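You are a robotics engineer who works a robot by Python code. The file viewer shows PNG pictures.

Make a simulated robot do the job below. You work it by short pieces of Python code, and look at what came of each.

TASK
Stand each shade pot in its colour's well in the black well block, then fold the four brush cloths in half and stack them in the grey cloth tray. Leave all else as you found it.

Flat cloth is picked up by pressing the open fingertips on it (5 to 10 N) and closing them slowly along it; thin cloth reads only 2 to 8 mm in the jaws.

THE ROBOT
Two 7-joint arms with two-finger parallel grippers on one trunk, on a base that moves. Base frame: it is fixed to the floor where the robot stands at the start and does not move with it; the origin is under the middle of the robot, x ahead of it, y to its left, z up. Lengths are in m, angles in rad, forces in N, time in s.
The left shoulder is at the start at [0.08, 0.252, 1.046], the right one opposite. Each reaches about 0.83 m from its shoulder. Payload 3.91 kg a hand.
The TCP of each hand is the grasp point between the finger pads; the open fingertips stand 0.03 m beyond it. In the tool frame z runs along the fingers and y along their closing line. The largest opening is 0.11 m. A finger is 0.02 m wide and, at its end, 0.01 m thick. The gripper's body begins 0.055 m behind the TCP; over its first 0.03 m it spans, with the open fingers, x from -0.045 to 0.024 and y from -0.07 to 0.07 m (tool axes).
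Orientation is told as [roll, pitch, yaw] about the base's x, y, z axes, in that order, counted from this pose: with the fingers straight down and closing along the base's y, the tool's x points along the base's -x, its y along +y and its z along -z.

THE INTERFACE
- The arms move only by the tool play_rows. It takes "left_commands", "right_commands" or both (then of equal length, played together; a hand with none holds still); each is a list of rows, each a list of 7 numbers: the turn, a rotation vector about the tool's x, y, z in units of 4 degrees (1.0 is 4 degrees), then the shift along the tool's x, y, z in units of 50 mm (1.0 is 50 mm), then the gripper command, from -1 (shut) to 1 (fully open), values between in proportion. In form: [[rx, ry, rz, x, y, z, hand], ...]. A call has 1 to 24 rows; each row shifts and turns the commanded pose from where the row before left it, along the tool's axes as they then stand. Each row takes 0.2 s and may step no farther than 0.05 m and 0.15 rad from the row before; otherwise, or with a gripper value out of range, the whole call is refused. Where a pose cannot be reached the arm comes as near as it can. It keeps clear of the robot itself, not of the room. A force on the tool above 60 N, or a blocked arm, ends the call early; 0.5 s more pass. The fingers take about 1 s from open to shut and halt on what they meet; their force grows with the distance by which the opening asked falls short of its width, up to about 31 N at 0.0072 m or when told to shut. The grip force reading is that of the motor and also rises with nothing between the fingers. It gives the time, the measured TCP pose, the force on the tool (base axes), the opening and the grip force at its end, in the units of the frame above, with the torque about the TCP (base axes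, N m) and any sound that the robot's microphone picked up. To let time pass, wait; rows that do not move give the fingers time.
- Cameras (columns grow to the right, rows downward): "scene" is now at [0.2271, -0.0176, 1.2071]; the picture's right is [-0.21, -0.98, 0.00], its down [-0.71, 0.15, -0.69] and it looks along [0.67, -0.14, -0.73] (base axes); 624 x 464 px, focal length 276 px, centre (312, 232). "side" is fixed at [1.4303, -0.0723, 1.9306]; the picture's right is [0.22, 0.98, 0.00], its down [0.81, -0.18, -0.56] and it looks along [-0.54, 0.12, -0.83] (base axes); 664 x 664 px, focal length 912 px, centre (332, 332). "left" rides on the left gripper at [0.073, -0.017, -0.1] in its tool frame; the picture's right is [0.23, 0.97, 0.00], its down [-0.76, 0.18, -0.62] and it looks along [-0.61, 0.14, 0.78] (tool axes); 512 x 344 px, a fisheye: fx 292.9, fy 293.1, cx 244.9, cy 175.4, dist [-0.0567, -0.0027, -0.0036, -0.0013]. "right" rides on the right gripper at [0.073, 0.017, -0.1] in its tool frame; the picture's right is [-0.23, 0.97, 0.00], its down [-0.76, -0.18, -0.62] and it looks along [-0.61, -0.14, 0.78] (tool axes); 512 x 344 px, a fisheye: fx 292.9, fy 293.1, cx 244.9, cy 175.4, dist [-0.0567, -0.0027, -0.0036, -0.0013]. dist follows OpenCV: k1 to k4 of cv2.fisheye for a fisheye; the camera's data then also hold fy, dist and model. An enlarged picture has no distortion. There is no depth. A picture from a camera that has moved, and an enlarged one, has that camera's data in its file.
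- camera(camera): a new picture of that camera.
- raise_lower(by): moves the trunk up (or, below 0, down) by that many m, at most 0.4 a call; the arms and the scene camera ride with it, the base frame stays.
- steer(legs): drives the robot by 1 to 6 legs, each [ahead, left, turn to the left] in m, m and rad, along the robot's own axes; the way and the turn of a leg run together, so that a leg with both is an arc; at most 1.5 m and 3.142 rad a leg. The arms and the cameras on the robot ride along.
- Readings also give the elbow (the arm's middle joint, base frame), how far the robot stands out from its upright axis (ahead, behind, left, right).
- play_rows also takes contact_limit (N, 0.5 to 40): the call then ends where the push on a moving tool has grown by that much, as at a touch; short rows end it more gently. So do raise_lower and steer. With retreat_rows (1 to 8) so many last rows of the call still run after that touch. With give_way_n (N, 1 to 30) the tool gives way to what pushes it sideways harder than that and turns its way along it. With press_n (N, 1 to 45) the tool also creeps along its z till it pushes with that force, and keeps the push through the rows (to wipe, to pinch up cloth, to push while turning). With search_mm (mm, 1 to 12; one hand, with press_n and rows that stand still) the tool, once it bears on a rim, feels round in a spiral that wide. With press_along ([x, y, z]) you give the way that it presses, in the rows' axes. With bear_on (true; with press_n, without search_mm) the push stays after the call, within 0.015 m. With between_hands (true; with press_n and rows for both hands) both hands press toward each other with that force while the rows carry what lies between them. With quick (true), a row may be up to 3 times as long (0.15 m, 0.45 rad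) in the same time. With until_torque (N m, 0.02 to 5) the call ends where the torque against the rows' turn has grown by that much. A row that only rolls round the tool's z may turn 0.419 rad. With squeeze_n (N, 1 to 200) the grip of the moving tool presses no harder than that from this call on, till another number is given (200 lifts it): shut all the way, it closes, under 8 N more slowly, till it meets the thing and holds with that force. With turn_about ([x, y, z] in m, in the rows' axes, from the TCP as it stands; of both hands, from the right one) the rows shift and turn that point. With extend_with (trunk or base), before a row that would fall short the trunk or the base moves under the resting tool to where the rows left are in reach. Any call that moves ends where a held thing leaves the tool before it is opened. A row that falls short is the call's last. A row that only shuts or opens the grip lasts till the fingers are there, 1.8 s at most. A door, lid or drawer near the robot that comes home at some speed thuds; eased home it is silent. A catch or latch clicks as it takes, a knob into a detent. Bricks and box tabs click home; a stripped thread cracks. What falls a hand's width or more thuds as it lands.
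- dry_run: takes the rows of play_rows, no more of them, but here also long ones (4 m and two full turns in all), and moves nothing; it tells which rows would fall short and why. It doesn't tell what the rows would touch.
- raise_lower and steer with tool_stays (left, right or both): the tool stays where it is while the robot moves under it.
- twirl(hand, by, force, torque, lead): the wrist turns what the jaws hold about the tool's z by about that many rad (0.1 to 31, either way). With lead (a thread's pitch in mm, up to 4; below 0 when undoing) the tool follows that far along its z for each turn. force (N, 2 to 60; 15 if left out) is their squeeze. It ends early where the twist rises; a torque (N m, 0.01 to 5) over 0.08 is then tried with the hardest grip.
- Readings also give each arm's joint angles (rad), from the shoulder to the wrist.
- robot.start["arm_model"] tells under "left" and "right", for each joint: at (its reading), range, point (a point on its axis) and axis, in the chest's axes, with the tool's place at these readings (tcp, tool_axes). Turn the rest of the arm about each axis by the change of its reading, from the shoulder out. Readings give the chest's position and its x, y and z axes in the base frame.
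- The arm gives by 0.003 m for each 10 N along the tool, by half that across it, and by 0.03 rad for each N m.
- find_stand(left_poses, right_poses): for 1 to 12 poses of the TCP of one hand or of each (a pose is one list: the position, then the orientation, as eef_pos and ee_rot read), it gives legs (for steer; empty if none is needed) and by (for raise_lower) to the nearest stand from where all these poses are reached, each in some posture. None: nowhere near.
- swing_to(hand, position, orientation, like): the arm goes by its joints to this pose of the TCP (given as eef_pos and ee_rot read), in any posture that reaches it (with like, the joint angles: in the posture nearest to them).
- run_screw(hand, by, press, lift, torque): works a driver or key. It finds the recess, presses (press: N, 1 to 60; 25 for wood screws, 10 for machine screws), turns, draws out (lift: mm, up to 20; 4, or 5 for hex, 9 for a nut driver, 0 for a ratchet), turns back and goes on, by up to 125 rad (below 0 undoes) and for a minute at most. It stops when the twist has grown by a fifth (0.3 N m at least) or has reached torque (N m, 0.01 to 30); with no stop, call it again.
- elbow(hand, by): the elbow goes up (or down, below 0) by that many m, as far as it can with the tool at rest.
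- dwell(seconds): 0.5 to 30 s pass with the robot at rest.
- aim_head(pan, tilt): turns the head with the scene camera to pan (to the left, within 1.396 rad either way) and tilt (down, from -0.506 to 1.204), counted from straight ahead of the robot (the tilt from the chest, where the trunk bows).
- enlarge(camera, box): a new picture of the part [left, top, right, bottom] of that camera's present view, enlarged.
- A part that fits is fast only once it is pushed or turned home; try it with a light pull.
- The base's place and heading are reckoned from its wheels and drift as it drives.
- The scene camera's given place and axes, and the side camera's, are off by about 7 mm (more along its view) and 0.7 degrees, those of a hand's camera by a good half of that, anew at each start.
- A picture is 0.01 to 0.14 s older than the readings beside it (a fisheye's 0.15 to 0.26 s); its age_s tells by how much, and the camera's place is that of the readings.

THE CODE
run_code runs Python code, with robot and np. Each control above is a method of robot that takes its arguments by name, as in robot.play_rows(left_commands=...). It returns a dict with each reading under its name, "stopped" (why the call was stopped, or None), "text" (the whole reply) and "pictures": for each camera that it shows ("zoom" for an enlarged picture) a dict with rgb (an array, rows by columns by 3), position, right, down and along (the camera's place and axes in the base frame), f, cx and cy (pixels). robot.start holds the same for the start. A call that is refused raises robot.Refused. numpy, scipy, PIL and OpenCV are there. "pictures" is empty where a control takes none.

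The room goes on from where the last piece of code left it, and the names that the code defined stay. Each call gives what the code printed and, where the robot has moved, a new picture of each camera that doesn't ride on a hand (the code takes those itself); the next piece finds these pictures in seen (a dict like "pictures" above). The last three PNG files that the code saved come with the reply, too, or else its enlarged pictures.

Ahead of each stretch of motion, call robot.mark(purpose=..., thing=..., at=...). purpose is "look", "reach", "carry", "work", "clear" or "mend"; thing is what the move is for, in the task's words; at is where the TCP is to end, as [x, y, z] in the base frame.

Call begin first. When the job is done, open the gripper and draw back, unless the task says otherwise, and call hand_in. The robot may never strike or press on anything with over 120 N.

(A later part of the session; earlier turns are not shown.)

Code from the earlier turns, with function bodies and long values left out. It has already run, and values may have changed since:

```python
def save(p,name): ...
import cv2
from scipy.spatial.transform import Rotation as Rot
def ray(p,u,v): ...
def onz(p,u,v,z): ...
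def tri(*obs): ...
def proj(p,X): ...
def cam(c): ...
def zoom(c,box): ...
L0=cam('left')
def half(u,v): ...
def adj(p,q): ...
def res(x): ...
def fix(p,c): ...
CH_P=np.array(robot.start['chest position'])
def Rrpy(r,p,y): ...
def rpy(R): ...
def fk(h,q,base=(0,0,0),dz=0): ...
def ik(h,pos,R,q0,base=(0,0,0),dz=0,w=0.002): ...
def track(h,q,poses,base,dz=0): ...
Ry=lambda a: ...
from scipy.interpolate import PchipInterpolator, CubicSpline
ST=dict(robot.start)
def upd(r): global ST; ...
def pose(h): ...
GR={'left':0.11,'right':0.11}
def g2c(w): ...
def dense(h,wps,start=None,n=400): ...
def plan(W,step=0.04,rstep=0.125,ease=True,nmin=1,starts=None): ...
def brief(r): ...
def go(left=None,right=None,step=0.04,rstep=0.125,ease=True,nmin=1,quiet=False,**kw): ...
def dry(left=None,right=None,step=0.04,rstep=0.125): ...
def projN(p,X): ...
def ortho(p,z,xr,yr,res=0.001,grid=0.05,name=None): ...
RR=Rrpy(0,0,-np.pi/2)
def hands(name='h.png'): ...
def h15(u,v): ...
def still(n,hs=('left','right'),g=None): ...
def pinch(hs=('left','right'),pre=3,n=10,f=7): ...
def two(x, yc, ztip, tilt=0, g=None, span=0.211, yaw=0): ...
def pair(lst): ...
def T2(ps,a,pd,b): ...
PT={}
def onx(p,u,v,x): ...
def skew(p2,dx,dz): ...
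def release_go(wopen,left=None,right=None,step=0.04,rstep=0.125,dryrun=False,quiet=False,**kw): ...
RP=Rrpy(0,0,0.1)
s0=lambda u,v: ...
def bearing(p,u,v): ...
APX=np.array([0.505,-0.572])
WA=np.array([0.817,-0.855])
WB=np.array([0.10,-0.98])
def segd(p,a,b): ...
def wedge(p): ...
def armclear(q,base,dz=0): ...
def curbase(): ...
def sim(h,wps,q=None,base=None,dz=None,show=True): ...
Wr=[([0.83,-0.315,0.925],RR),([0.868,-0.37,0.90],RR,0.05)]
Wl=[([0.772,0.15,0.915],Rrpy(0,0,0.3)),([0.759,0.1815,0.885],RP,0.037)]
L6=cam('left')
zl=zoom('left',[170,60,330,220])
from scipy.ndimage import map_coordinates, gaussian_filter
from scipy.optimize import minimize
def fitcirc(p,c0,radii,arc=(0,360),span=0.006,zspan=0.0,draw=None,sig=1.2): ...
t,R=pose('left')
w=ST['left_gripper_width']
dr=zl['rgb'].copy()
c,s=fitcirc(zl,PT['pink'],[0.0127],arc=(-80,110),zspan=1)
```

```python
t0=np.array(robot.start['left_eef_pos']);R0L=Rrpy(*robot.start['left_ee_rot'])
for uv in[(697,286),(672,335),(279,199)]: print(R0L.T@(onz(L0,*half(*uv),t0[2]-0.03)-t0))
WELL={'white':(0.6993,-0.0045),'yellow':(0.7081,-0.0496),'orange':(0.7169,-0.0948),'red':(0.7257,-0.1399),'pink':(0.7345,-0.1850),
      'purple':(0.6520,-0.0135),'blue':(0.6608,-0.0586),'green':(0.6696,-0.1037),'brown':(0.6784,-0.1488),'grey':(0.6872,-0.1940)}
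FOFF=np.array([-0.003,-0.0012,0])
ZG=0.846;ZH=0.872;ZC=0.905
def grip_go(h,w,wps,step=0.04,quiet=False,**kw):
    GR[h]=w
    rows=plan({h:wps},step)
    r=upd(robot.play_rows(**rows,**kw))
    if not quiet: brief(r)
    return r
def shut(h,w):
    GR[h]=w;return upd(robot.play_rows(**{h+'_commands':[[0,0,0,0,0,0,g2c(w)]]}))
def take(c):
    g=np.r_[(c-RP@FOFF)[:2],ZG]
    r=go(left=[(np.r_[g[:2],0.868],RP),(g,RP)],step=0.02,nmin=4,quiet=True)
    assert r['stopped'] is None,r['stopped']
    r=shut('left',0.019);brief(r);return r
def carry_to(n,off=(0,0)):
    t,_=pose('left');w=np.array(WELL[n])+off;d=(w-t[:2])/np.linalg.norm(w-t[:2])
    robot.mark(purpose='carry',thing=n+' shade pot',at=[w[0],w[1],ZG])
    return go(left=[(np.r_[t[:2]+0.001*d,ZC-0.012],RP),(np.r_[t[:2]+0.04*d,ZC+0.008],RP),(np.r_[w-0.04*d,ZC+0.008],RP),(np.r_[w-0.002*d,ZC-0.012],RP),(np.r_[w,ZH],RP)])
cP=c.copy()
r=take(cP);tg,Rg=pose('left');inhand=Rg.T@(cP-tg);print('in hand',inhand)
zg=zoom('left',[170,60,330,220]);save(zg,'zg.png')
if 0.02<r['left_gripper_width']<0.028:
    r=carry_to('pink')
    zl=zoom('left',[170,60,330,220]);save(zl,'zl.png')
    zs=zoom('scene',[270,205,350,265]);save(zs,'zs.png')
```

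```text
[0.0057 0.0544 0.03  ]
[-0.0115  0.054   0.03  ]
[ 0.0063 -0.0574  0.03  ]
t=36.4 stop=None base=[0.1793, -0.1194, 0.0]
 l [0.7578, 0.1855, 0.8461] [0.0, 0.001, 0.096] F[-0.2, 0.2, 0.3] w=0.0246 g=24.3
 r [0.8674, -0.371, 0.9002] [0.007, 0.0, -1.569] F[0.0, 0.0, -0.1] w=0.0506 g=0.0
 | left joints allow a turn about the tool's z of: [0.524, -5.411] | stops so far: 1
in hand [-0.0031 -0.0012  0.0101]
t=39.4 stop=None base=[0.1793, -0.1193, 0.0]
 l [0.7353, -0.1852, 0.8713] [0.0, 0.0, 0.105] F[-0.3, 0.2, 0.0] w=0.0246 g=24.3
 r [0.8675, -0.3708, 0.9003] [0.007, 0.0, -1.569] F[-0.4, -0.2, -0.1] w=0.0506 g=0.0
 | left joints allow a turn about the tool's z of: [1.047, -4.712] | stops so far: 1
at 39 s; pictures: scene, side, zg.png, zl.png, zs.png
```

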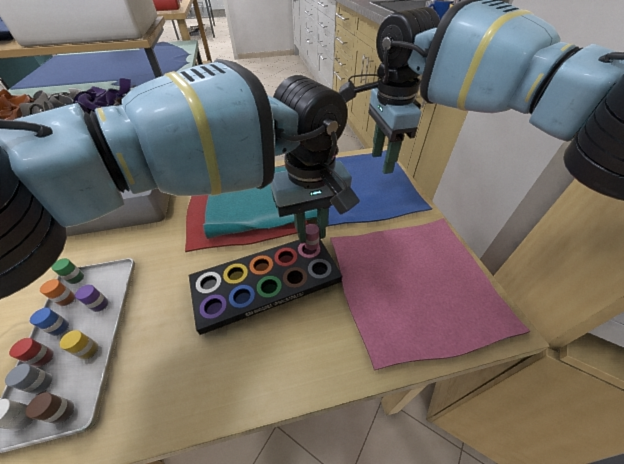

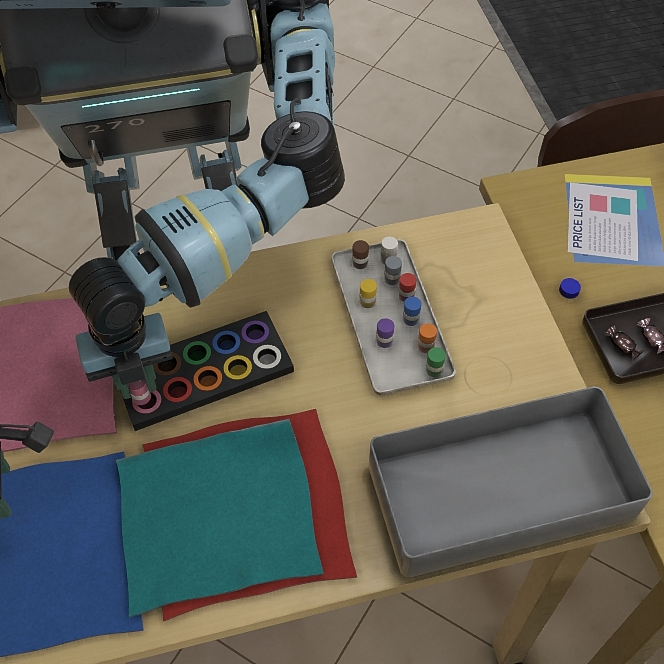

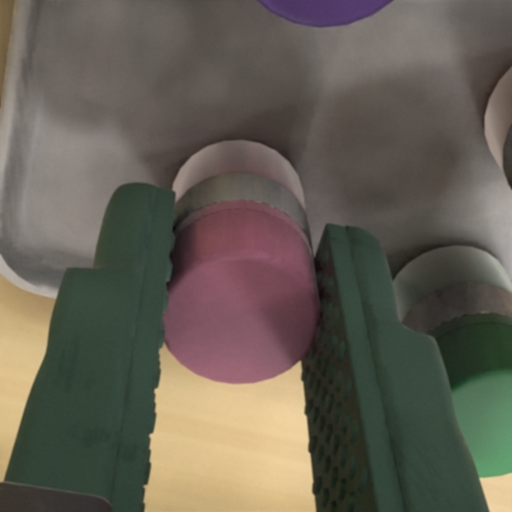

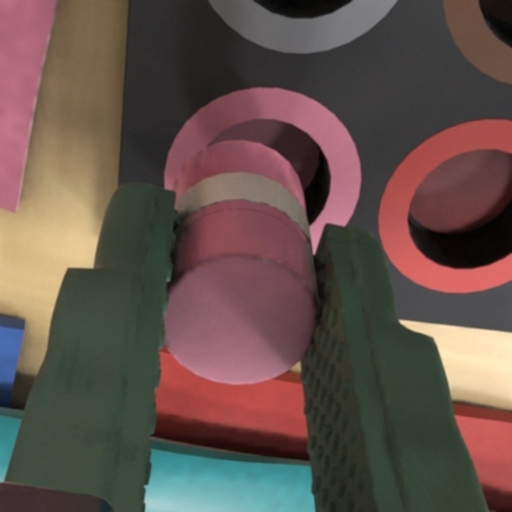

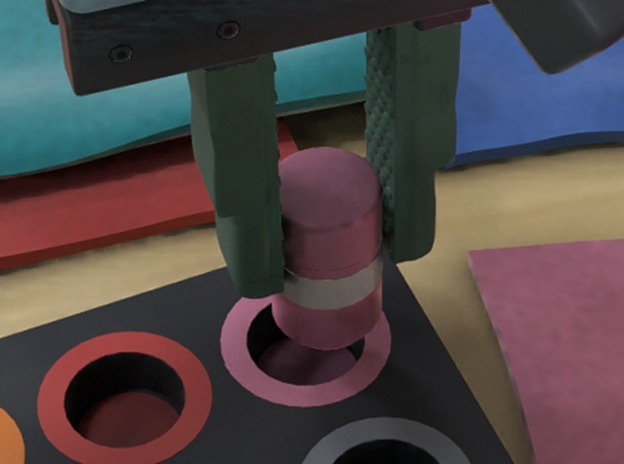

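```python
t,R=pose('left')
zw=zoom('left',[150,0,400,200]);dr=zw['rgb'].copy()
for n,arc in[('red',(0,360)),('grey',(-90,90)),('brown',(0,360)),('pink',(90,280))]:
    c,s=fitcirc(zw,np.r_[WELL[n],0.809],[0.0143,0.0206],arc=arc,zspan=1,span=0.008,draw=dr);print(n,c,s,c[:2]-WELL[n])
save(dr,'zw.png')
dr=zl['rgb'].copy()
top,s=fitcirc(zl,t+R@inhand,[0.0127],arc=(-50,80),span=0.002,draw=dr);print('top',top,R.T@(top-t))
bot,s=fitcirc(zg,tg+Rg@(inhand+[0,0,0.043]),[0.0130],arc=(120,270),span=0.003);print('bot',R.T@(bot-tg))
cw,s=fitcirc(zl,np.r_[WELL['pink'],0.809],[0.0206],arc=(100,280),span=0.008,draw=dr);print('well',cw,cw-top)
save(dr,'zl.png')
zd=zoom('side',[115,360,175,420])
fs,fd=fix(zs,'S'),fix(zd,'D');ds=zs['rgb'].copy();dd=zd['rgb'].copy()
ws,_=fitcirc(fs,np.r_[WELL['pink'],0.808],[0.0143,0.0206],arc=(70,260),draw=ds);wd,_=fitcirc(fd,np.r_[WELL['pink'],0.808],[0.0143,0.0206],arc=(-60,120),draw=dd)
bs,_=fitcirc(fs,np.r_[WELL['pink'],0.816],[0.013],arc=(100,240),draw=ds);bd,_=fitcirc(fd,np.r_[WELL['pink'],0.816],[0.013],arc=(-60,80),draw=dd)
print(ws,wd,bs,bd,ws-bs,wd-bd)
save(np.hstack([cv2.resize(ds,(893,664)),dd]),'zs.png')
```

```text
red [ 0.7319 -0.1349  0.8051] 3.019275822228595 [0.0062 0.005 ]
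grey [ 0.6929 -0.1897  0.8066] 3.5610029766831053 [0.0057 0.0043]
brown [ 0.6846 -0.1439  0.8045] 2.8196825521183446 [0.0062 0.0049]
pink [ 0.7401 -0.1807  0.8073] 3.135125088337172 [0.0056 0.0043]
top [ 0.7385 -0.1864  0.8612] [-0.0031 -0.0015  0.0101]
bot [-0.0049 -0.0016  0.0531]
well [ 0.7397 -0.1808  0.809 ] [ 0.0012  0.0056 -0.0522]
[ 0.7343 -0.1843  0.808 ] [ 0.7344 -0.1851  0.808 ] [ 0.7364 -0.1898  0.816 ] [ 0.7407 -0.1839  0.816 ] [-0.0021  0.0055 -0.008 ] [-0.0063 -0.0012 -0.008 ]
at 39 s; pictures: zw.png, zl.png, zs.png
```

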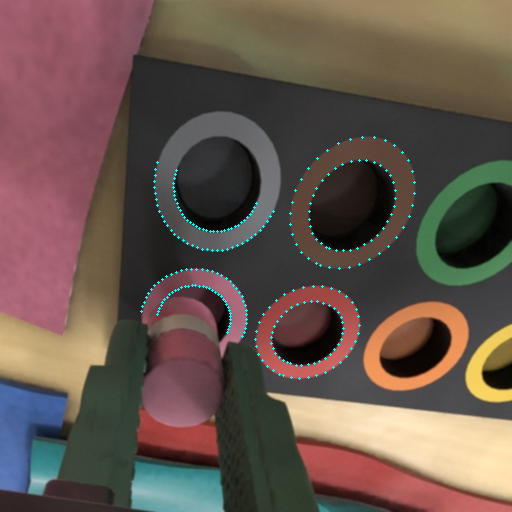

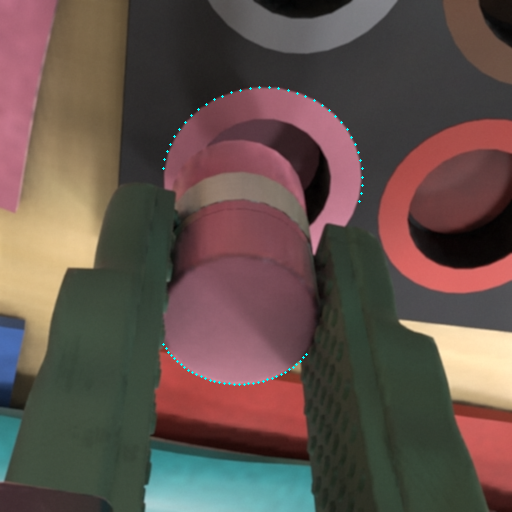

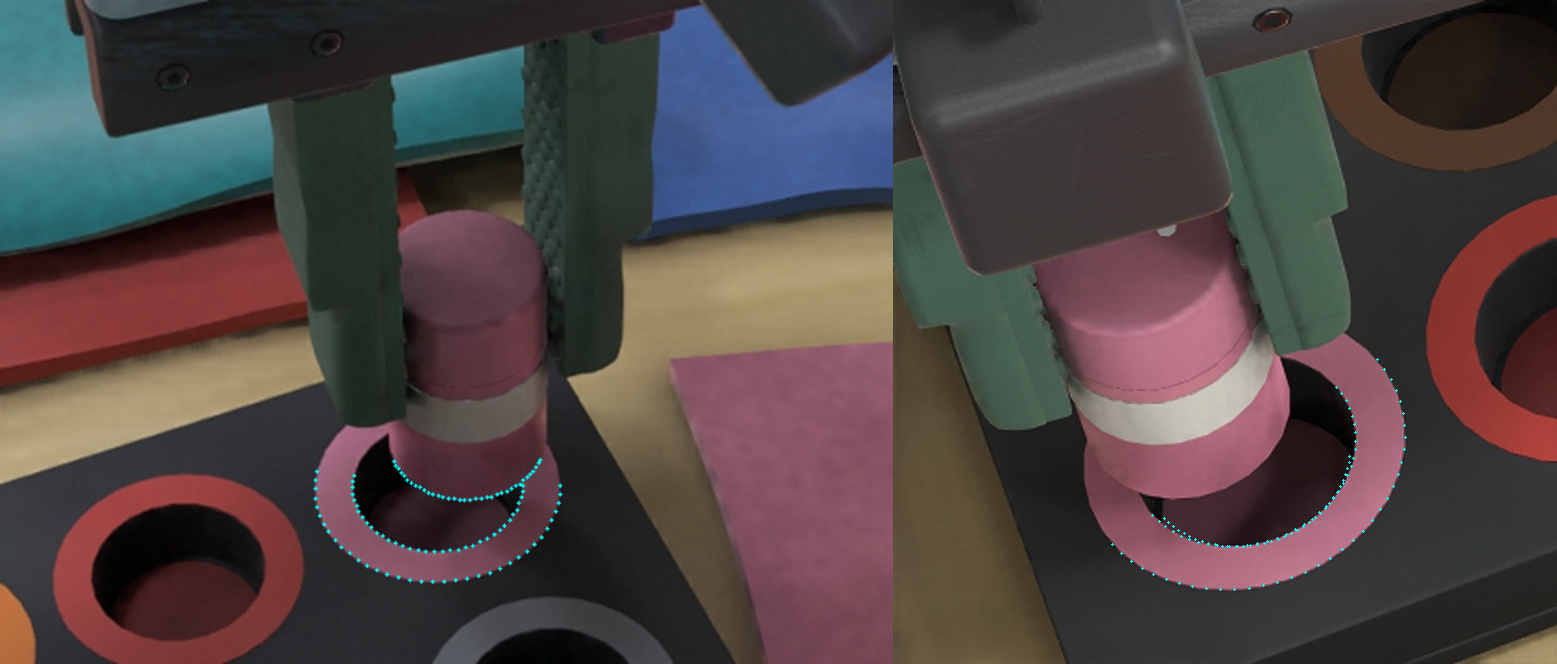

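```python
dd=zd['rgb'].copy()
bd,_=fitcirc(fd,np.r_[0.733,-0.190,0.816],[0.013],arc=(-60,80),span=0.003,draw=dd)
B,e=tri((fs,*proj(fs,bs)),(fd,*proj(fd,bd)));Wc,e2=tri((fs,*proj(fs,ws)),(fd,*proj(fd,wd)))
print(bd,B,e,Wc,e2,Wc-B);save(dd,'zs.png')
```

```text
[ 0.732  -0.1906  0.816 ] [ 0.7339 -0.1898  0.819 ] [0.0005, 0.0005] [ 0.7344 -0.1847  0.8079] [0.0004, 0.0004] [ 0.0005  0.005  -0.0111]
at 39 s; pictures: zs.png
```

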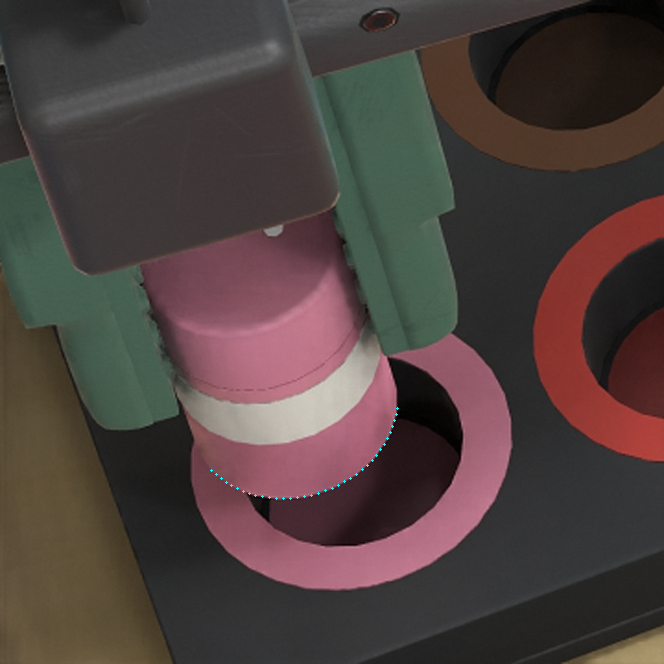

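```python
def insert(d,zend=0.842):
    t,R=pose('left');xy=t[:2]+np.array(d[:2])
    rows=plan({'left':[(np.r_[xy,t[2]-0.004],R)]},0.02,nmin=1,ease=False)['left_commands']
    n=5;dz=(t[2]-0.004-zend)/n;v=R.T@np.array([0,0,-dz])/0.05
    rows+= [[0,0,0,*map(float,v),g2c(GR['left'])]]*n
    r=upd(robot.play_rows(left_commands=rows,contact_limit=4));brief(r);return r
r=insert([0.0005,0.0053])
zs=zoom('scene',[270,205,350,265]);save(zs,'zs.png')
```

```text
t=41.3 stop=stopped in row 6 (left hand): the force on the tool changed by as much as was asked; the commanded pose now lies on the row's line, as far along as the tool got base=[0.1793, -0.1194, 0.0]
 l [0.7355, -0.1796, 0.8482] [0.002, 0.0, 0.105] F[-0.2, 0.2, 0.8] w=0.0246 g=23.7
 r [0.8674, -0.371, 0.9002] [0.007, 0.0, -1.569] F[0.0, -0.1, -0.1] w=0.0506 g=0.0
 | left joints allow a turn about the tool's z of: [1.047, -4.887] | stops so far: 1 | stopped in row 6 (left hand): the force on the tool changed by as much as was asked; the commanded pose now lies on the row's line, as far along as the tool got
at 41 s; pictures: scene, side, zs.png
```

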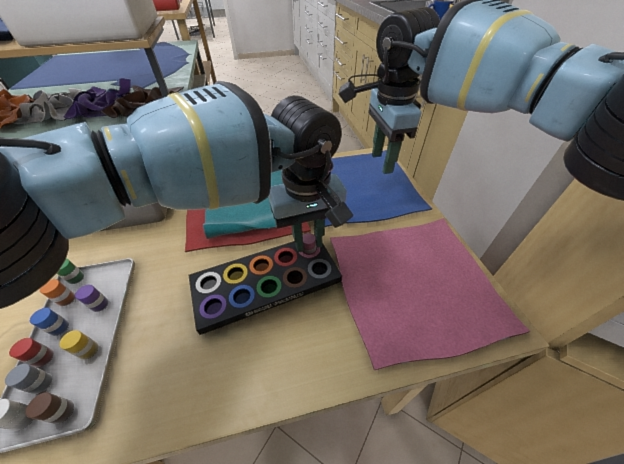

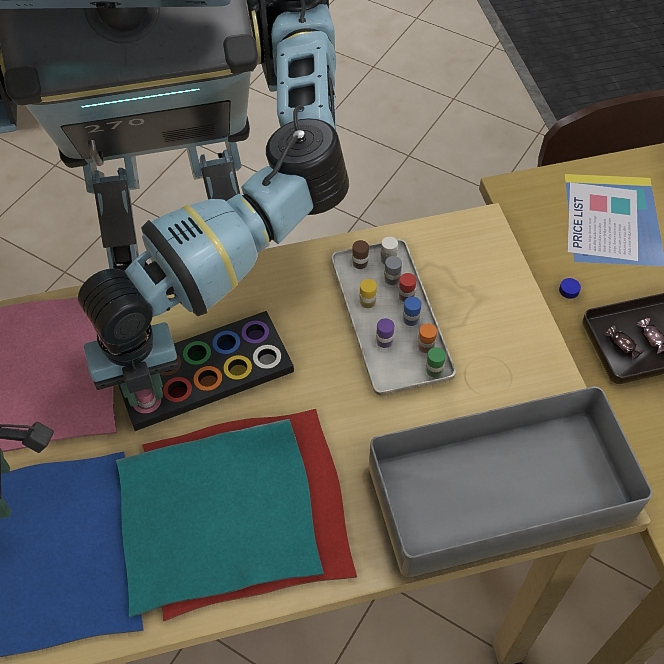

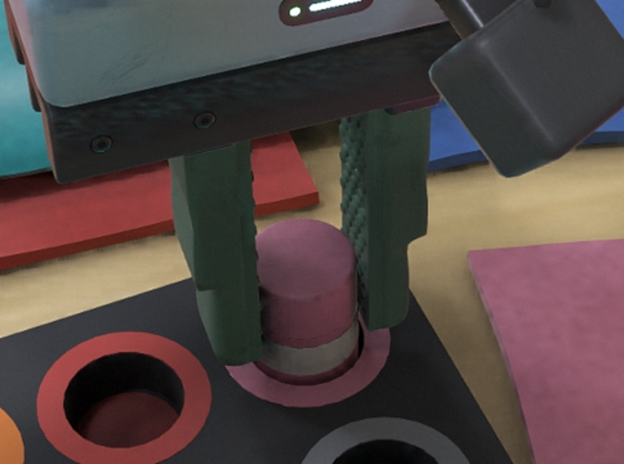

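```python
POFF=np.array([-0.001,0.0035]);WOFF=np.array([0.001,0.005])
def fetch(n,wopen=0.036):
    t,R=pose('left');g=PT[n][:2]+POFF;d=(g-t[:2])/np.linalg.norm(g-t[:2])
    robot.mark(purpose='clear',thing=LAST+' shade pot',at=[t[0],t[1],0.88])
    r=shut('left',wopen)
    robot.mark(purpose='reach',thing=n+' shade pot',at=[g[0],g[1],ZG])
    wps=[(np.r_[t[:2],0.874],RP),(np.r_[t[:2]+0.04*d,0.897],RP),(np.r_[g-0.04*d,0.897],RP),(np.r_[g,0.874],RP),(np.r_[g,ZG],RP)]
    r=slowends(wps);assert r['stopped'] is None,r['text']
    r=shut('left',0.019)
    print(n,'grip',r['left_eef_pos'],r['left_gripper_width'],r['left_wrist_force'])
    return r
def slowends(wps,h='left',v=0.04,vend=0.012,**kw):
    # one flowing path, slow on its upright first and last parts
    P_,V,G,R0_=dense(h,wps);T=np.r_[0,np.cumsum(np.linalg.norm(np.diff(P_,axis=0),axis=1))]
    f=PchipInterpolator(T,P_);fv=PchipInterpolator(T,V);s=np.linspace(0,T[-1],800)
    sp=np.minimum(v,vend+0.42*np.minimum(s,T[-1]-s));tau=np.r_[0,np.cumsum(np.linalg.norm(np.diff(f(s),axis=0),axis=1)/sp[1:])]
    n=int(np.ceil(tau[-1]));ts=np.interp(np.linspace(0,tau[-1],n+1)[1:],tau,s);p,R=P_[0],R0_;rows=[]
    for x in ts:
        p2=f(x);R2=Rot.from_rotvec(fv(x)).as_matrix()@R0_
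        rows.append([float(a) for a in np.r_[Rot.from_matrix(R.T@R2).as_rotvec()/np.radians(4),R.T@(p2-p)/0.05,g2c(GR[h])]]);p,R=p2,R2
    return upd(robot.play_rows(**{h+'_commands':rows},**kw))
def bring(n):
    t,_=pose('left');w=np.array(WELL[n])+WOFF;d=(w-t[:2])/np.linalg.norm(w-t[:2])
    robot.mark(purpose='carry',thing=n+' shade pot',at=[w[0],w[1],0.848])
    r=slowends([(np.r_[t[:2],0.89],RP),(np.r_[t[:2]+0.035*d,0.914],RP),(np.r_[w-0.035*d,0.914],RP),(np.r_[w,0.892],RP),(np.r_[w,0.869],RP)])
    assert r['stopped'] is None,r['text'];print('hover',r['left_eef_pos'],r['left_ee_rot'],r['left_gripper_width'])
def aim(n,name='aim.png'):
    t,R=pose('left');p=zoom('left',[170,60,330,220]);dr=p['rgb'].copy()
    top,s1=fitcirc(p,t+R@inhand,[0.0127],arc=(-50,65),span=0.003,draw=dr)
    w0=np.r_[t[:2]+[0.004,-0.001],0.809]
    cw,s2=fitcirc(p,w0,[0.0206],arc=(100,275),span=0.004,draw=dr)
    foot=top+R@[0,0,0.043];dh=(cw-foot)[:2]+[-0.0007,-0.0004]
    # the two fixed cameras
    ims=[dr];obsB=[];obsW=[];W0=np.r_[WELL[n],0.808]
    for c,key,arcb,arcw,hw in(('scene','S',(120,240),(100,250),(36,27)),('side','D',(-50,60),(-50,100),(28,28))):
        u,v=proj(fix(seen_now(c),key),W0+[0,0,0.012]);q=fix(zoom(c,[u-hw[0],v-hw[1],u+hw[0],v+hw[1]]),key);d2=q['rgb'].copy()
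        a,_=fitcirc(q,W0,[0.0206],arc=arcw,span=0.003,draw=d2);b,_=fitcirc(q,np.r_[a[:2]-dh,t[2]-0.0523],[0.013],arc=arcb,span=0.0016,draw=d2)
        obsW.append((q,*proj(q,a)));obsB.append((q,*proj(q,b)));ims.append(cv2.resize(d2,(int(d2.shape[1]*512/d2.shape[0]),512)))
    df=tri(*obsW)[0]-tri(*obsB)[0]
    save(np.hstack(ims),name);print(n,'in hand',R.T@(top-t),'hand cam',dh,'fixed cams',df,'scores %.2f %.2f'%(s1,s2));return dh,df
CAM={'scene':cam('scene'),'side':cam('side')}
def seen_now(c): return CAM[c]
LAST='pink'
r=fetch('purple');assert 0.022<r['left_gripper_width']<0.027
bring('purple');dh,df=aim('purple')
```

```text
purple grip [0.701, 0.1765, 0.8465] 0.0246 [-0.3, 0.1, 0.5]
hover [0.6537, -0.0091, 0.8689] [0.002, 0.002, 0.105] 0.0246
purple in hand [-0.0055 -0.0056  0.01  ] hand cam [-0.006   0.0026] fixed cams [-0.0061  0.0005 -0.0068] scores 2.10 1.47
at 48 s; pictures: scene, side, aim.png
```

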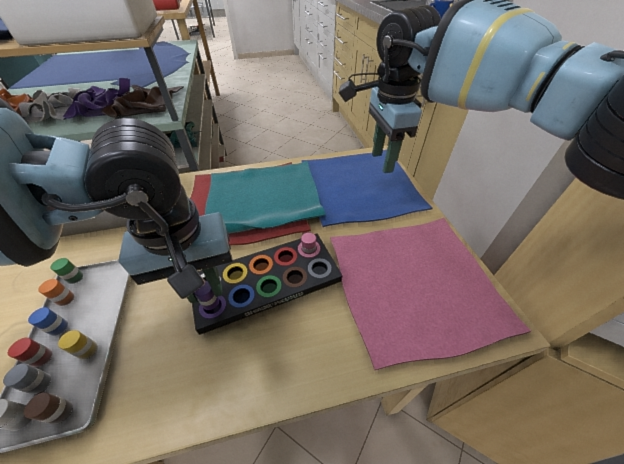

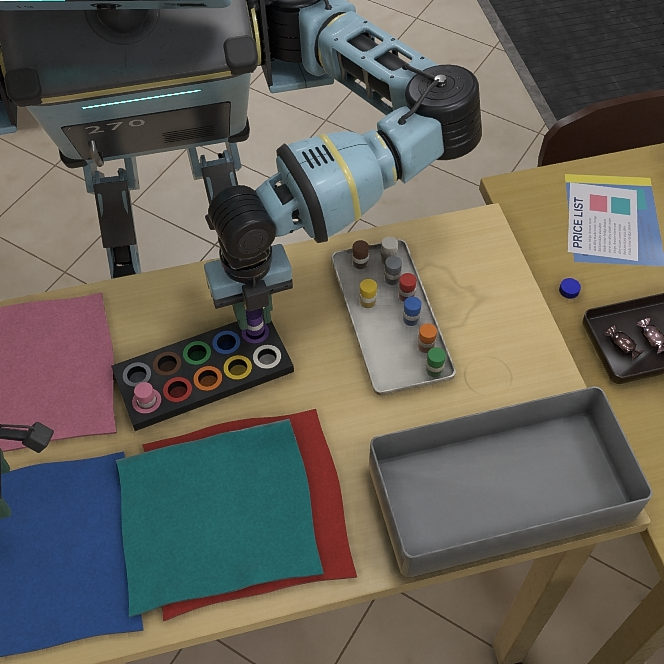

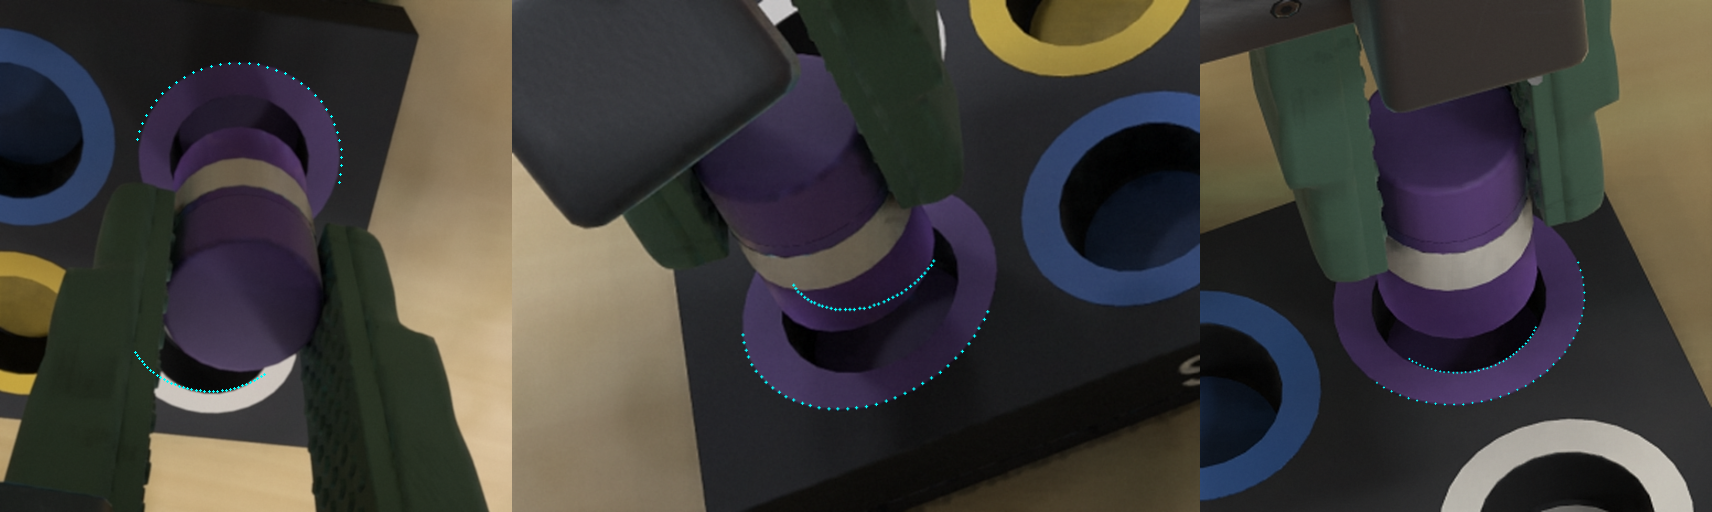

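```python
def edgescore(p,t,R,xs,y,z,r,arc,d=0.0003,im=None):
    if im is None: im=gaussian_filter(np.sqrt(p['rgb'].astype(float)),(1.2,1.2,0))
    a=np.radians(np.linspace(*arc,40));U=np.stack([np.cos(a),np.sin(a),0*a],1);out=[]
    for x in xs:
        v_=[]
        for rr in(r+d,r-d):
            u,v=projN(p,t+(np.array([x,y,z])+U*rr)@R.T);v_.append(np.stack([map_coordinates(im[...,k],[v,u],order=1,mode='nearest') for k in range(3)],-1))
        out.append(np.sqrt(np.linalg.norm(v_[0]-v_[1],axis=1)).mean())
    return np.array(out)
zz=np.arange(0.012,0.06,0.00025);im=gaussian_filter(np.sqrt(zg['rgb'].astype(float)),(1.2,1.2,0))
sc=np.array([edgescore(zg,tg,Rg,[-0.0031],-0.0015,z,0.013,(-65,45),im=im)[0] for z in zz])
from scipy.signal import find_peaks
pk=find_peaks(sc,height=0.5)[0];print(zz[pk],sc[pk])
```

```text
[0.0133 0.0163 0.0228 0.0253 0.0283 0.029  0.036  0.0488 0.0508] [0.5771 0.6415 0.8168 1.0551 0.5927 0.5922 1.1538 1.8828 0.8928]
at 48 s; pictures: none, as the robot has not moved
```

```python
def aim(n,name='aim.png'):
    t,R=pose('left');p=zoom('left',[170,60,330,220]);dr=p['rgb'].copy()
    im=gaussian_filter(np.sqrt(p['rgb'].astype(float)),(1.2,1.2,0));xs=np.arange(-0.008,0.004,0.0001)
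    T_=[(0.0488,0.013,(-65,45)),(0.036,0.013,(-65,45)),(0.0283,0.013,(-65,45)),(0.0101,0.0127,(130,215))]
    sc=sum(edgescore(p,t,R,xs,-0.0015,z,r_,arc,im=im) for z,r_,arc in T_);x=xs[np.argmax(sc)]
    for z,r_,arc in T_:
        a=np.radians(np.linspace(*arc,20));u,v=projN(p,t+(np.array([x,-0.0015,z])+r_*np.stack([np.cos(a),np.sin(a),0*a],1))@R.T)
        for a_,b_ in zip(u,v): cv2.circle(dr,(int(round(a_)),int(round(b_))),1,(255,255,0),-1)
    foot=t+R@[x,-0.0015,0.053]
    cw,s2=fitcirc(p,np.r_[t[:2]+[0.004,-0.001],0.809],[0.0206],arc=(100,275),span=0.005,draw=dr)
    dh=(cw-foot)[:2]+[-0.0007,-0.0004]
    ims=[dr];obsB=[];obsW=[];W0=np.r_[WELL[n],0.808]
    for c,key,arcb,arcw,hw in(('scene','S',(120,240),(100,250),(36,27)),('side','D',(-50,60),(-50,100),(28,28))):
        u,v=proj(fix(seen_now(c),key),W0+[0,0,0.012]);q=fix(zoom(c,[u-hw[0],v-hw[1],u+hw[0],v+hw[1]]),key);d2=q['rgb'].copy()
        a,_=fitcirc(q,W0,[0.0206],arc=arcw,span=0.003,draw=d2);b,_=fitcirc(q,np.r_[a[:2]-dh,t[2]-0.0523],[0.013],arc=arcb,span=0.0016,draw=d2)
        obsW.append((q,*proj(q,a)));obsB.append((q,*proj(q,b)));ims.append(cv2.resize(d2,(int(d2.shape[1]*512/d2.shape[0]),512)))
    df=tri(*obsW)[0]-tri(*obsB)[0]
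    save(np.hstack(ims),name);print(n,'in hand x %.4f'%x,'hand cam',dh,'fixed cams',df,'scores %.2f %.2f'%(sc.max(),s2),'well-WELL',cw[:2]-WELL[n]);return dh,df
dh,df=aim('purple')
```

```text
purple in hand x -0.0005 hand cam [-0.0006 -0.001 ] fixed cams [-0.0011 -0.0004 -0.0094] scores 5.84 1.46 well-WELL [0.0024 0.0025]
at 48 s; pictures: aim.png
```

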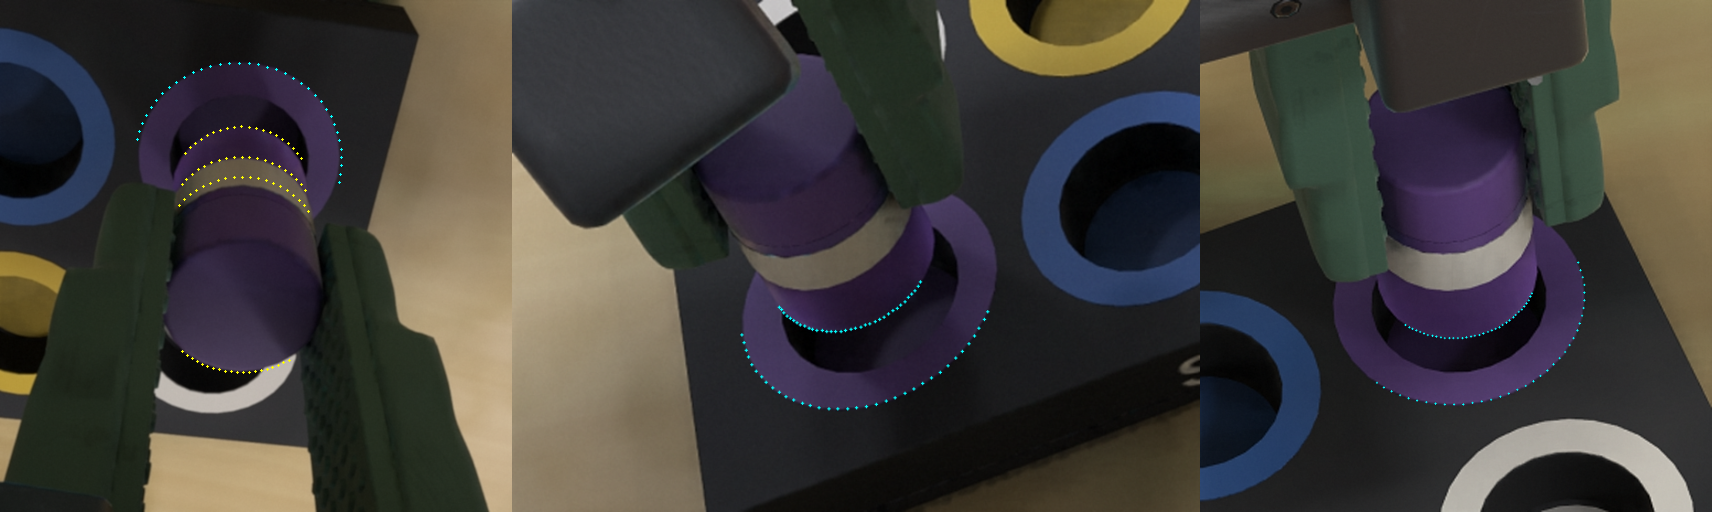

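```python
import inspect
_src_T=[(0.0488,0.013,(-65,45)),(0.036,0.013,(-65,45)),(0.0253,0.013,(-65,45)),(0.0101,0.0127,(130,215))]
def aim(n,name='aim.png'):
    t,R=pose('left');p=zoom('left',[170,60,330,220]);dr=p['rgb'].copy()
    im=gaussian_filter(np.sqrt(p['rgb'].astype(float)),(1.2,1.2,0));xs=np.arange(-0.008,0.005,0.0001)
    sc=sum(edgescore(p,t,R,xs,-0.0015,z,r_,arc,im=im) for z,r_,arc in _src_T);x=xs[np.argmax(sc)]
    for z,r_,arc in _src_T:
        a=np.radians(np.linspace(*arc,20));u,v=projN(p,t+(np.array([x,-0.0015,z])+r_*np.stack([np.cos(a),np.sin(a),0*a],1))@R.T)
        for a_,b_ in zip(u,v): cv2.circle(dr,(int(round(a_)),int(round(b_))),1,(255,0,255),-1)
    foot=t+R@[x,-0.0015,0.053]
    cw,s2=fitcirc(p,np.r_[t[:2]+[0.003,-0.001],0.809],[0.0206],arc=(100,275),span=0.004,draw=dr)
    dh=(cw-foot)[:2]+[-0.0009,-0.0002]
    ims=[dr];obsB=[];obsW=[];W0=np.r_[WELL[n],0.808]
    for c,key,arcb,arcw,hw in(('scene','S',(120,240),(100,250),(36,27)),('side','D',(-50,60),(-50,100),(28,28))):
        u,v=proj(fix(seen_now(c),key),W0+[0,0,0.012]);q=fix(zoom(c,[u-hw[0],v-hw[1],u+hw[0],v+hw[1]]),key);d2=q['rgb'].copy()
        a,_=fitcirc(q,W0,[0.0206],arc=arcw,span=0.002,draw=d2);b,_=fitcirc(q,np.r_[a[:2]-dh,t[2]-0.052],[0.013],arc=arcb,span=0.0016,draw=d2)
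        obsW.append((q,*proj(q,a)));obsB.append((q,*proj(q,b)));ims.append(cv2.resize(d2,(int(d2.shape[1]*512/d2.shape[0]),512)))
    df=tri(*obsW)[0]-tri(*obsB)[0]
    save(np.hstack(ims),name);print(n,'in hand x %.4f'%x,'hand cam',dh,'fixed cams',df,'scores %.2f %.2f'%(sc.max(),s2),'well-WELL',cw[:2]-WELL[n]);return dh,df
def seat_and_next(cur,d,nxt,wopen=0.036):
    global LAST,dh,df
    r=insert(d,0.843);LAST=cur
    if not(0.845<r['left_eef_pos'][2]<0.852): print('NOT SEATED');return
    if nxt is None: return
    r=fetch(nxt,wopen)
    if not 0.022<r['left_gripper_width']<0.027: print('BAD GRIP');return
    bring(nxt);dh,df=aim(nxt)
POFF=np.array([-0.002,0.003]);WOFF=np.array([0.000,0.0042])
seat_and_next('purple',[-0.0009,-0.0007],'yellow')
```

```text
t=50.1 stop=stopped in row 6 (left hand): the force on the tool changed by as much as was asked; the commanded pose now lies on the row's line, as far along as the tool got base=[0.1793, -0.1194, 0.0]
 l [0.6528, -0.0095, 0.8481] [0.003, 0.002, 0.105] F[0.2, 0.2, 1.1] w=0.0246 g=24.1
 r [0.8674, -0.371, 0.9002] [0.007, 0.0, -1.569] F[-0.1, -0.2, 0.1] w=0.0506 g=0.1
 | left joints allow a turn about the tool's z of: [1.222, -4.712] | stops so far: 1 | stopped in row 6 (left hand): the force on the tool changed by as much as was asked; the commanded pose now lies on the row's line, as far along as the tool got
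yellow grip [0.6231, 0.1697, 0.845] 0.0246 [-0.2, 0.1, 0.2]
hover [0.7087, -0.0462, 0.8684] [0.003, 0.0, 0.098] 0.0246
yellow in hand x -0.0020 hand cam [-0.0009  0.0006] fixed cams [-0.0006  0.0011 -0.0088] scores 6.91 1.95 well-WELL [0.0027 0.003 ]
at 56 s; pictures: scene, side, aim.png
```

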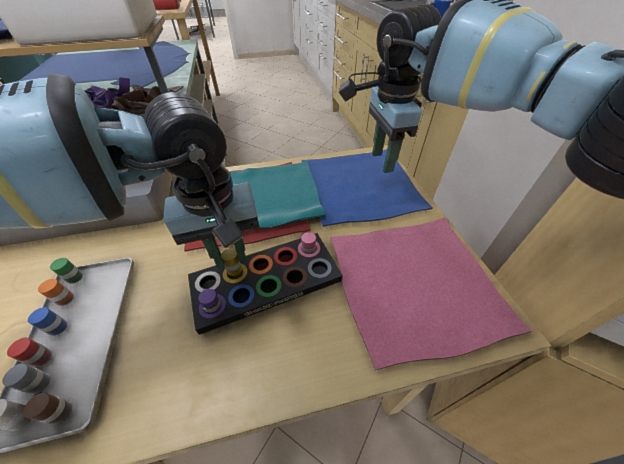

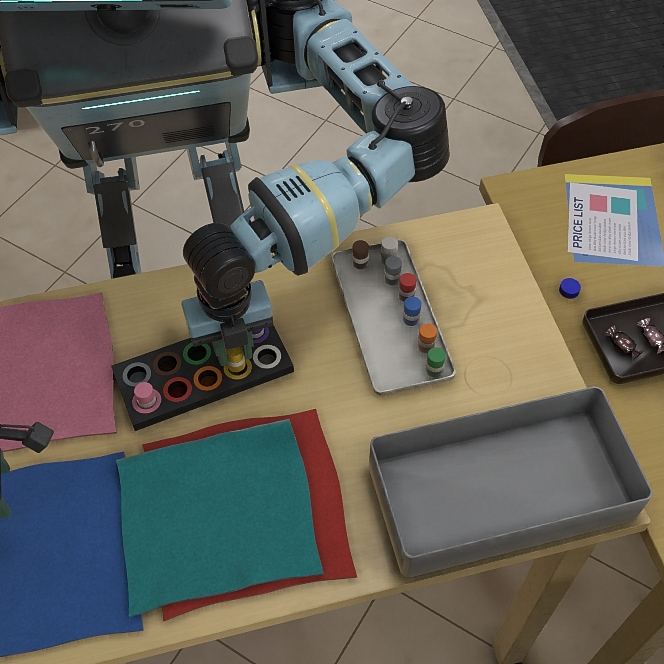

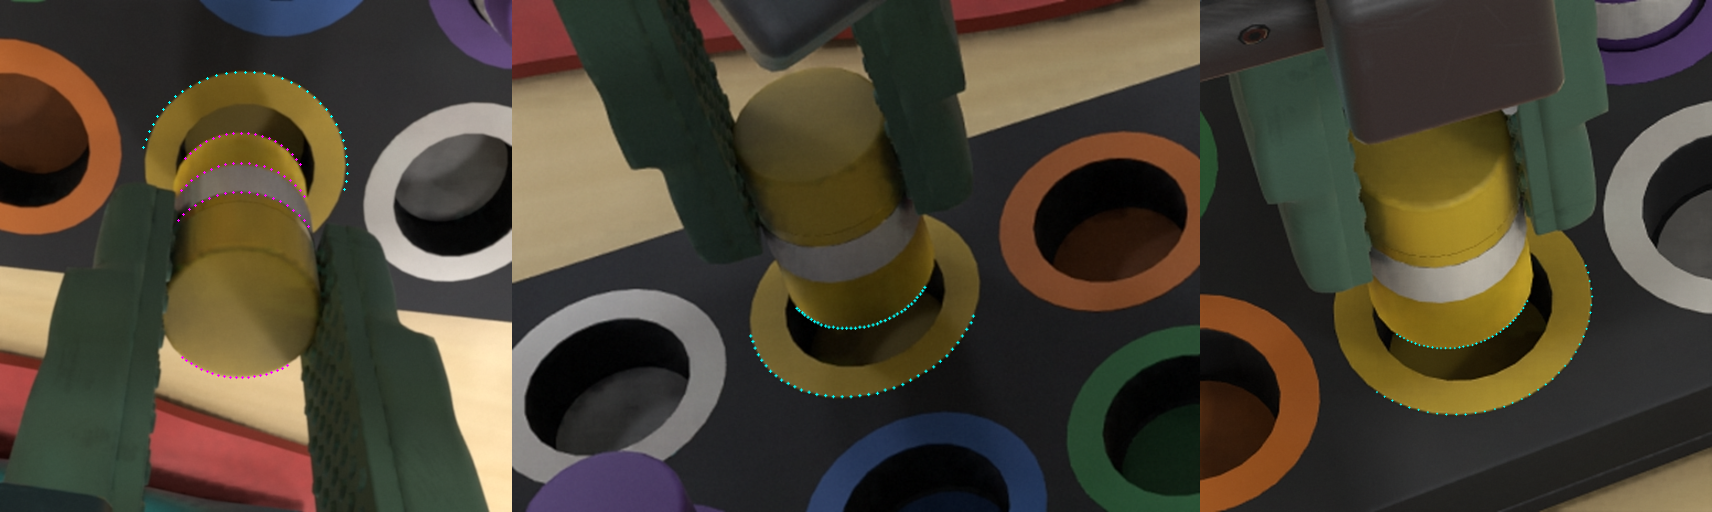

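```python
def slowends(wps,h='left',v=0.04,vend=0.012,**kw):
    P_,V,G,R0_=dense(h,wps);T=np.r_[0,np.cumsum(np.linalg.norm(np.diff(P_,axis=0),axis=1))]
    f=PchipInterpolator(T,P_);fv=PchipInterpolator(T,V);s=np.linspace(0,T[-1],800)
    sp=np.minimum(v,vend+0.42*np.minimum(s,T[-1]-s));tau=np.r_[0,np.cumsum(np.linalg.norm(np.diff(f(s),axis=0),axis=1)/sp[1:])]
    n=int(np.ceil(tau[-1]));ts=np.interp(np.linspace(0,tau[-1],n+1)[1:],tau,s);p,R=P_[0],R0_;rows=[]
    for x in ts:
        p2=f(x);R2=Rot.from_rotvec(fv(x)).as_matrix()@R0_
        rows.append([float(a) for a in np.r_[Rot.from_matrix(R.T@R2).as_rotvec()/np.radians(4),R.T@(p2-p)/0.05,g2c(GR[h])]]);p,R=p2,R2
    tx=robot.dry_run(**{h+'_commands':rows})['text'];assert 'every row' in tx,tx
    return upd(robot.play_rows(**{h+'_commands':rows},**kw))
seat_and_next('yellow',[-0.0007,0.0009],'green')
```

```text
t=58.1 stop=stopped in row 6 (left hand): the force on the tool changed by as much as was asked; the commanded pose now lies on the row's line, as far along as the tool got base=[0.1793, -0.1194, 0.0]
 l [0.7077, -0.0446, 0.8482] [0.003, 0.0, 0.098] F[-0.5, 0.3, 1.1] w=0.0246 g=24.9
 r [0.8674, -0.3709, 0.9002] [0.007, 0.0, -1.569] F[0.1, 0.0, 0.1] w=0.0506 g=0.1
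 | left joints allow a turn about the tool's z of: [1.047, -4.887] | stops so far: 1 | stopped in row 6 (left hand): the force on the tool changed by as much as was asked; the commanded pose now lies on the row's line, as far along as the tool got
green grip [0.7635, 0.2343, 0.8458] 0.0246 [-0.3, 0.2, 0.3]
hover [0.6691, -0.0995, 0.8701] [-0.005, 0.0, 0.098] 0.0246
green in hand x -0.0048 hand cam [-0.0024 -0.0004] fixed cams [-0.0012  0.0003 -0.0115] scores 8.58 1.42 well-WELL [0.003  0.0027]
at 65 s; pictures: scene, side, aim.png
```

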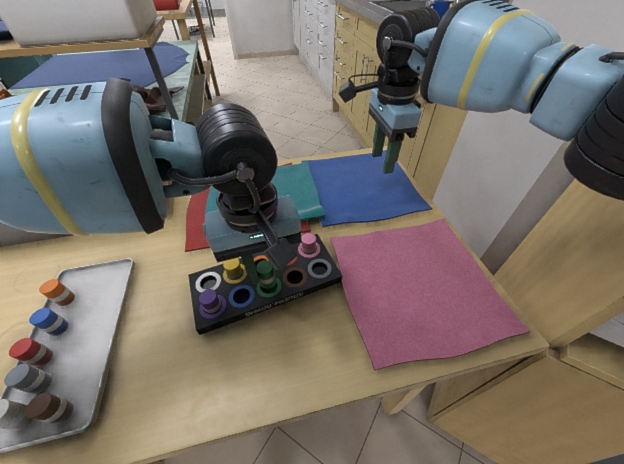

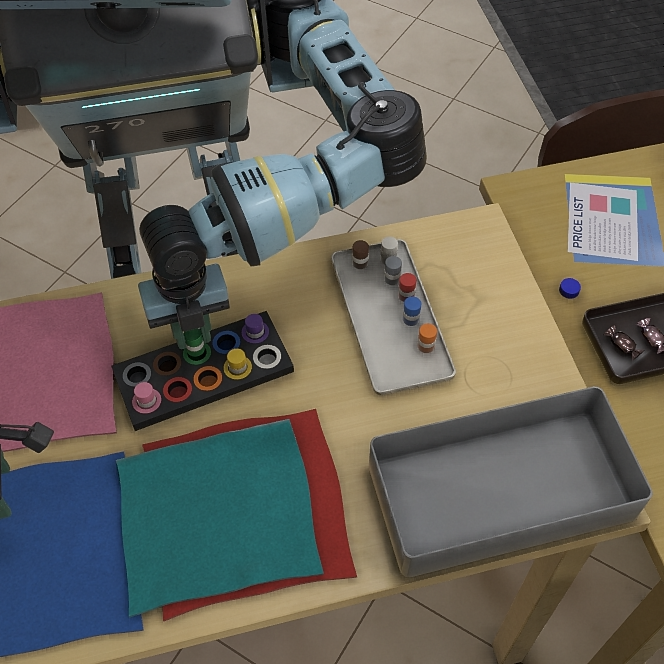

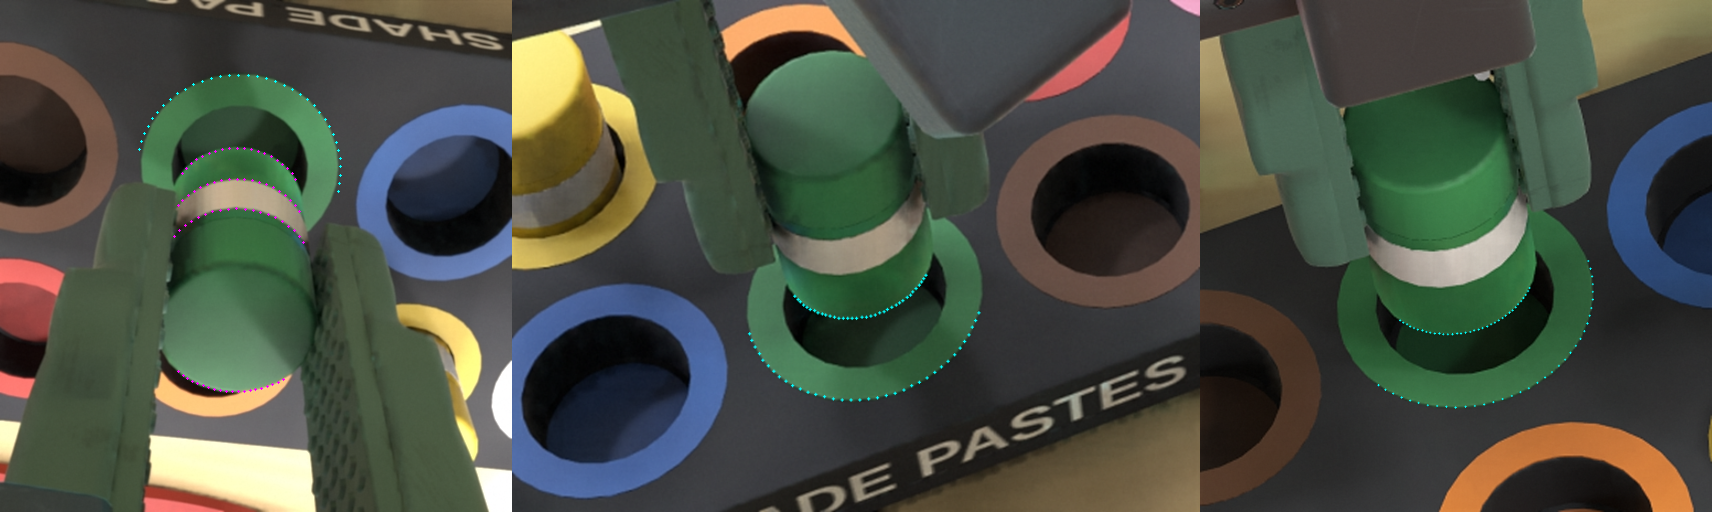

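```python
POFF=np.array([-0.001,0.003]);WOFF=np.array([-0.0003,0.0044])
seat_and_next('green',[-0.0014,0.0001],'orange')
```

```text
t=67.2 stop=stopped in row 6 (left hand): the force on the tool changed by as much as was asked; the commanded pose now lies on the row's line, as far along as the tool got base=[0.1793, -0.1194, 0.0]
 l [0.6677, -0.0989, 0.8469] [-0.003, -0.002, 0.098] F[-0.1, -0.1, 1.0] w=0.0246 g=21.0
 r [0.8674, -0.371, 0.9001] [0.007, 0.0, -1.569] F[0.0, -0.4, 0.0] w=0.0506 g=0.0
 | left joints allow a turn about the tool's z of: [1.222, -5.061] | stops so far: 1 | stopped in row 6 (left hand): the force on the tool changed by as much as was asked; the commanded pose now lies on the row's line, as far along as the tool got
orange grip [0.7211, 0.2342, 0.8454] 0.0246 [0.0, -0.1, 0.4]
hover [0.7159, -0.0907, 0.8697] [0.0, -0.007, 0.096] 0.0246
orange in hand x -0.0037 hand cam [0.0001 0.0005] fixed cams [-0.0001  0.0009 -0.0105] scores 6.88 1.95 well-WELL [0.0042 0.0037]
at 75 s; pictures: scene, side, aim.png
```

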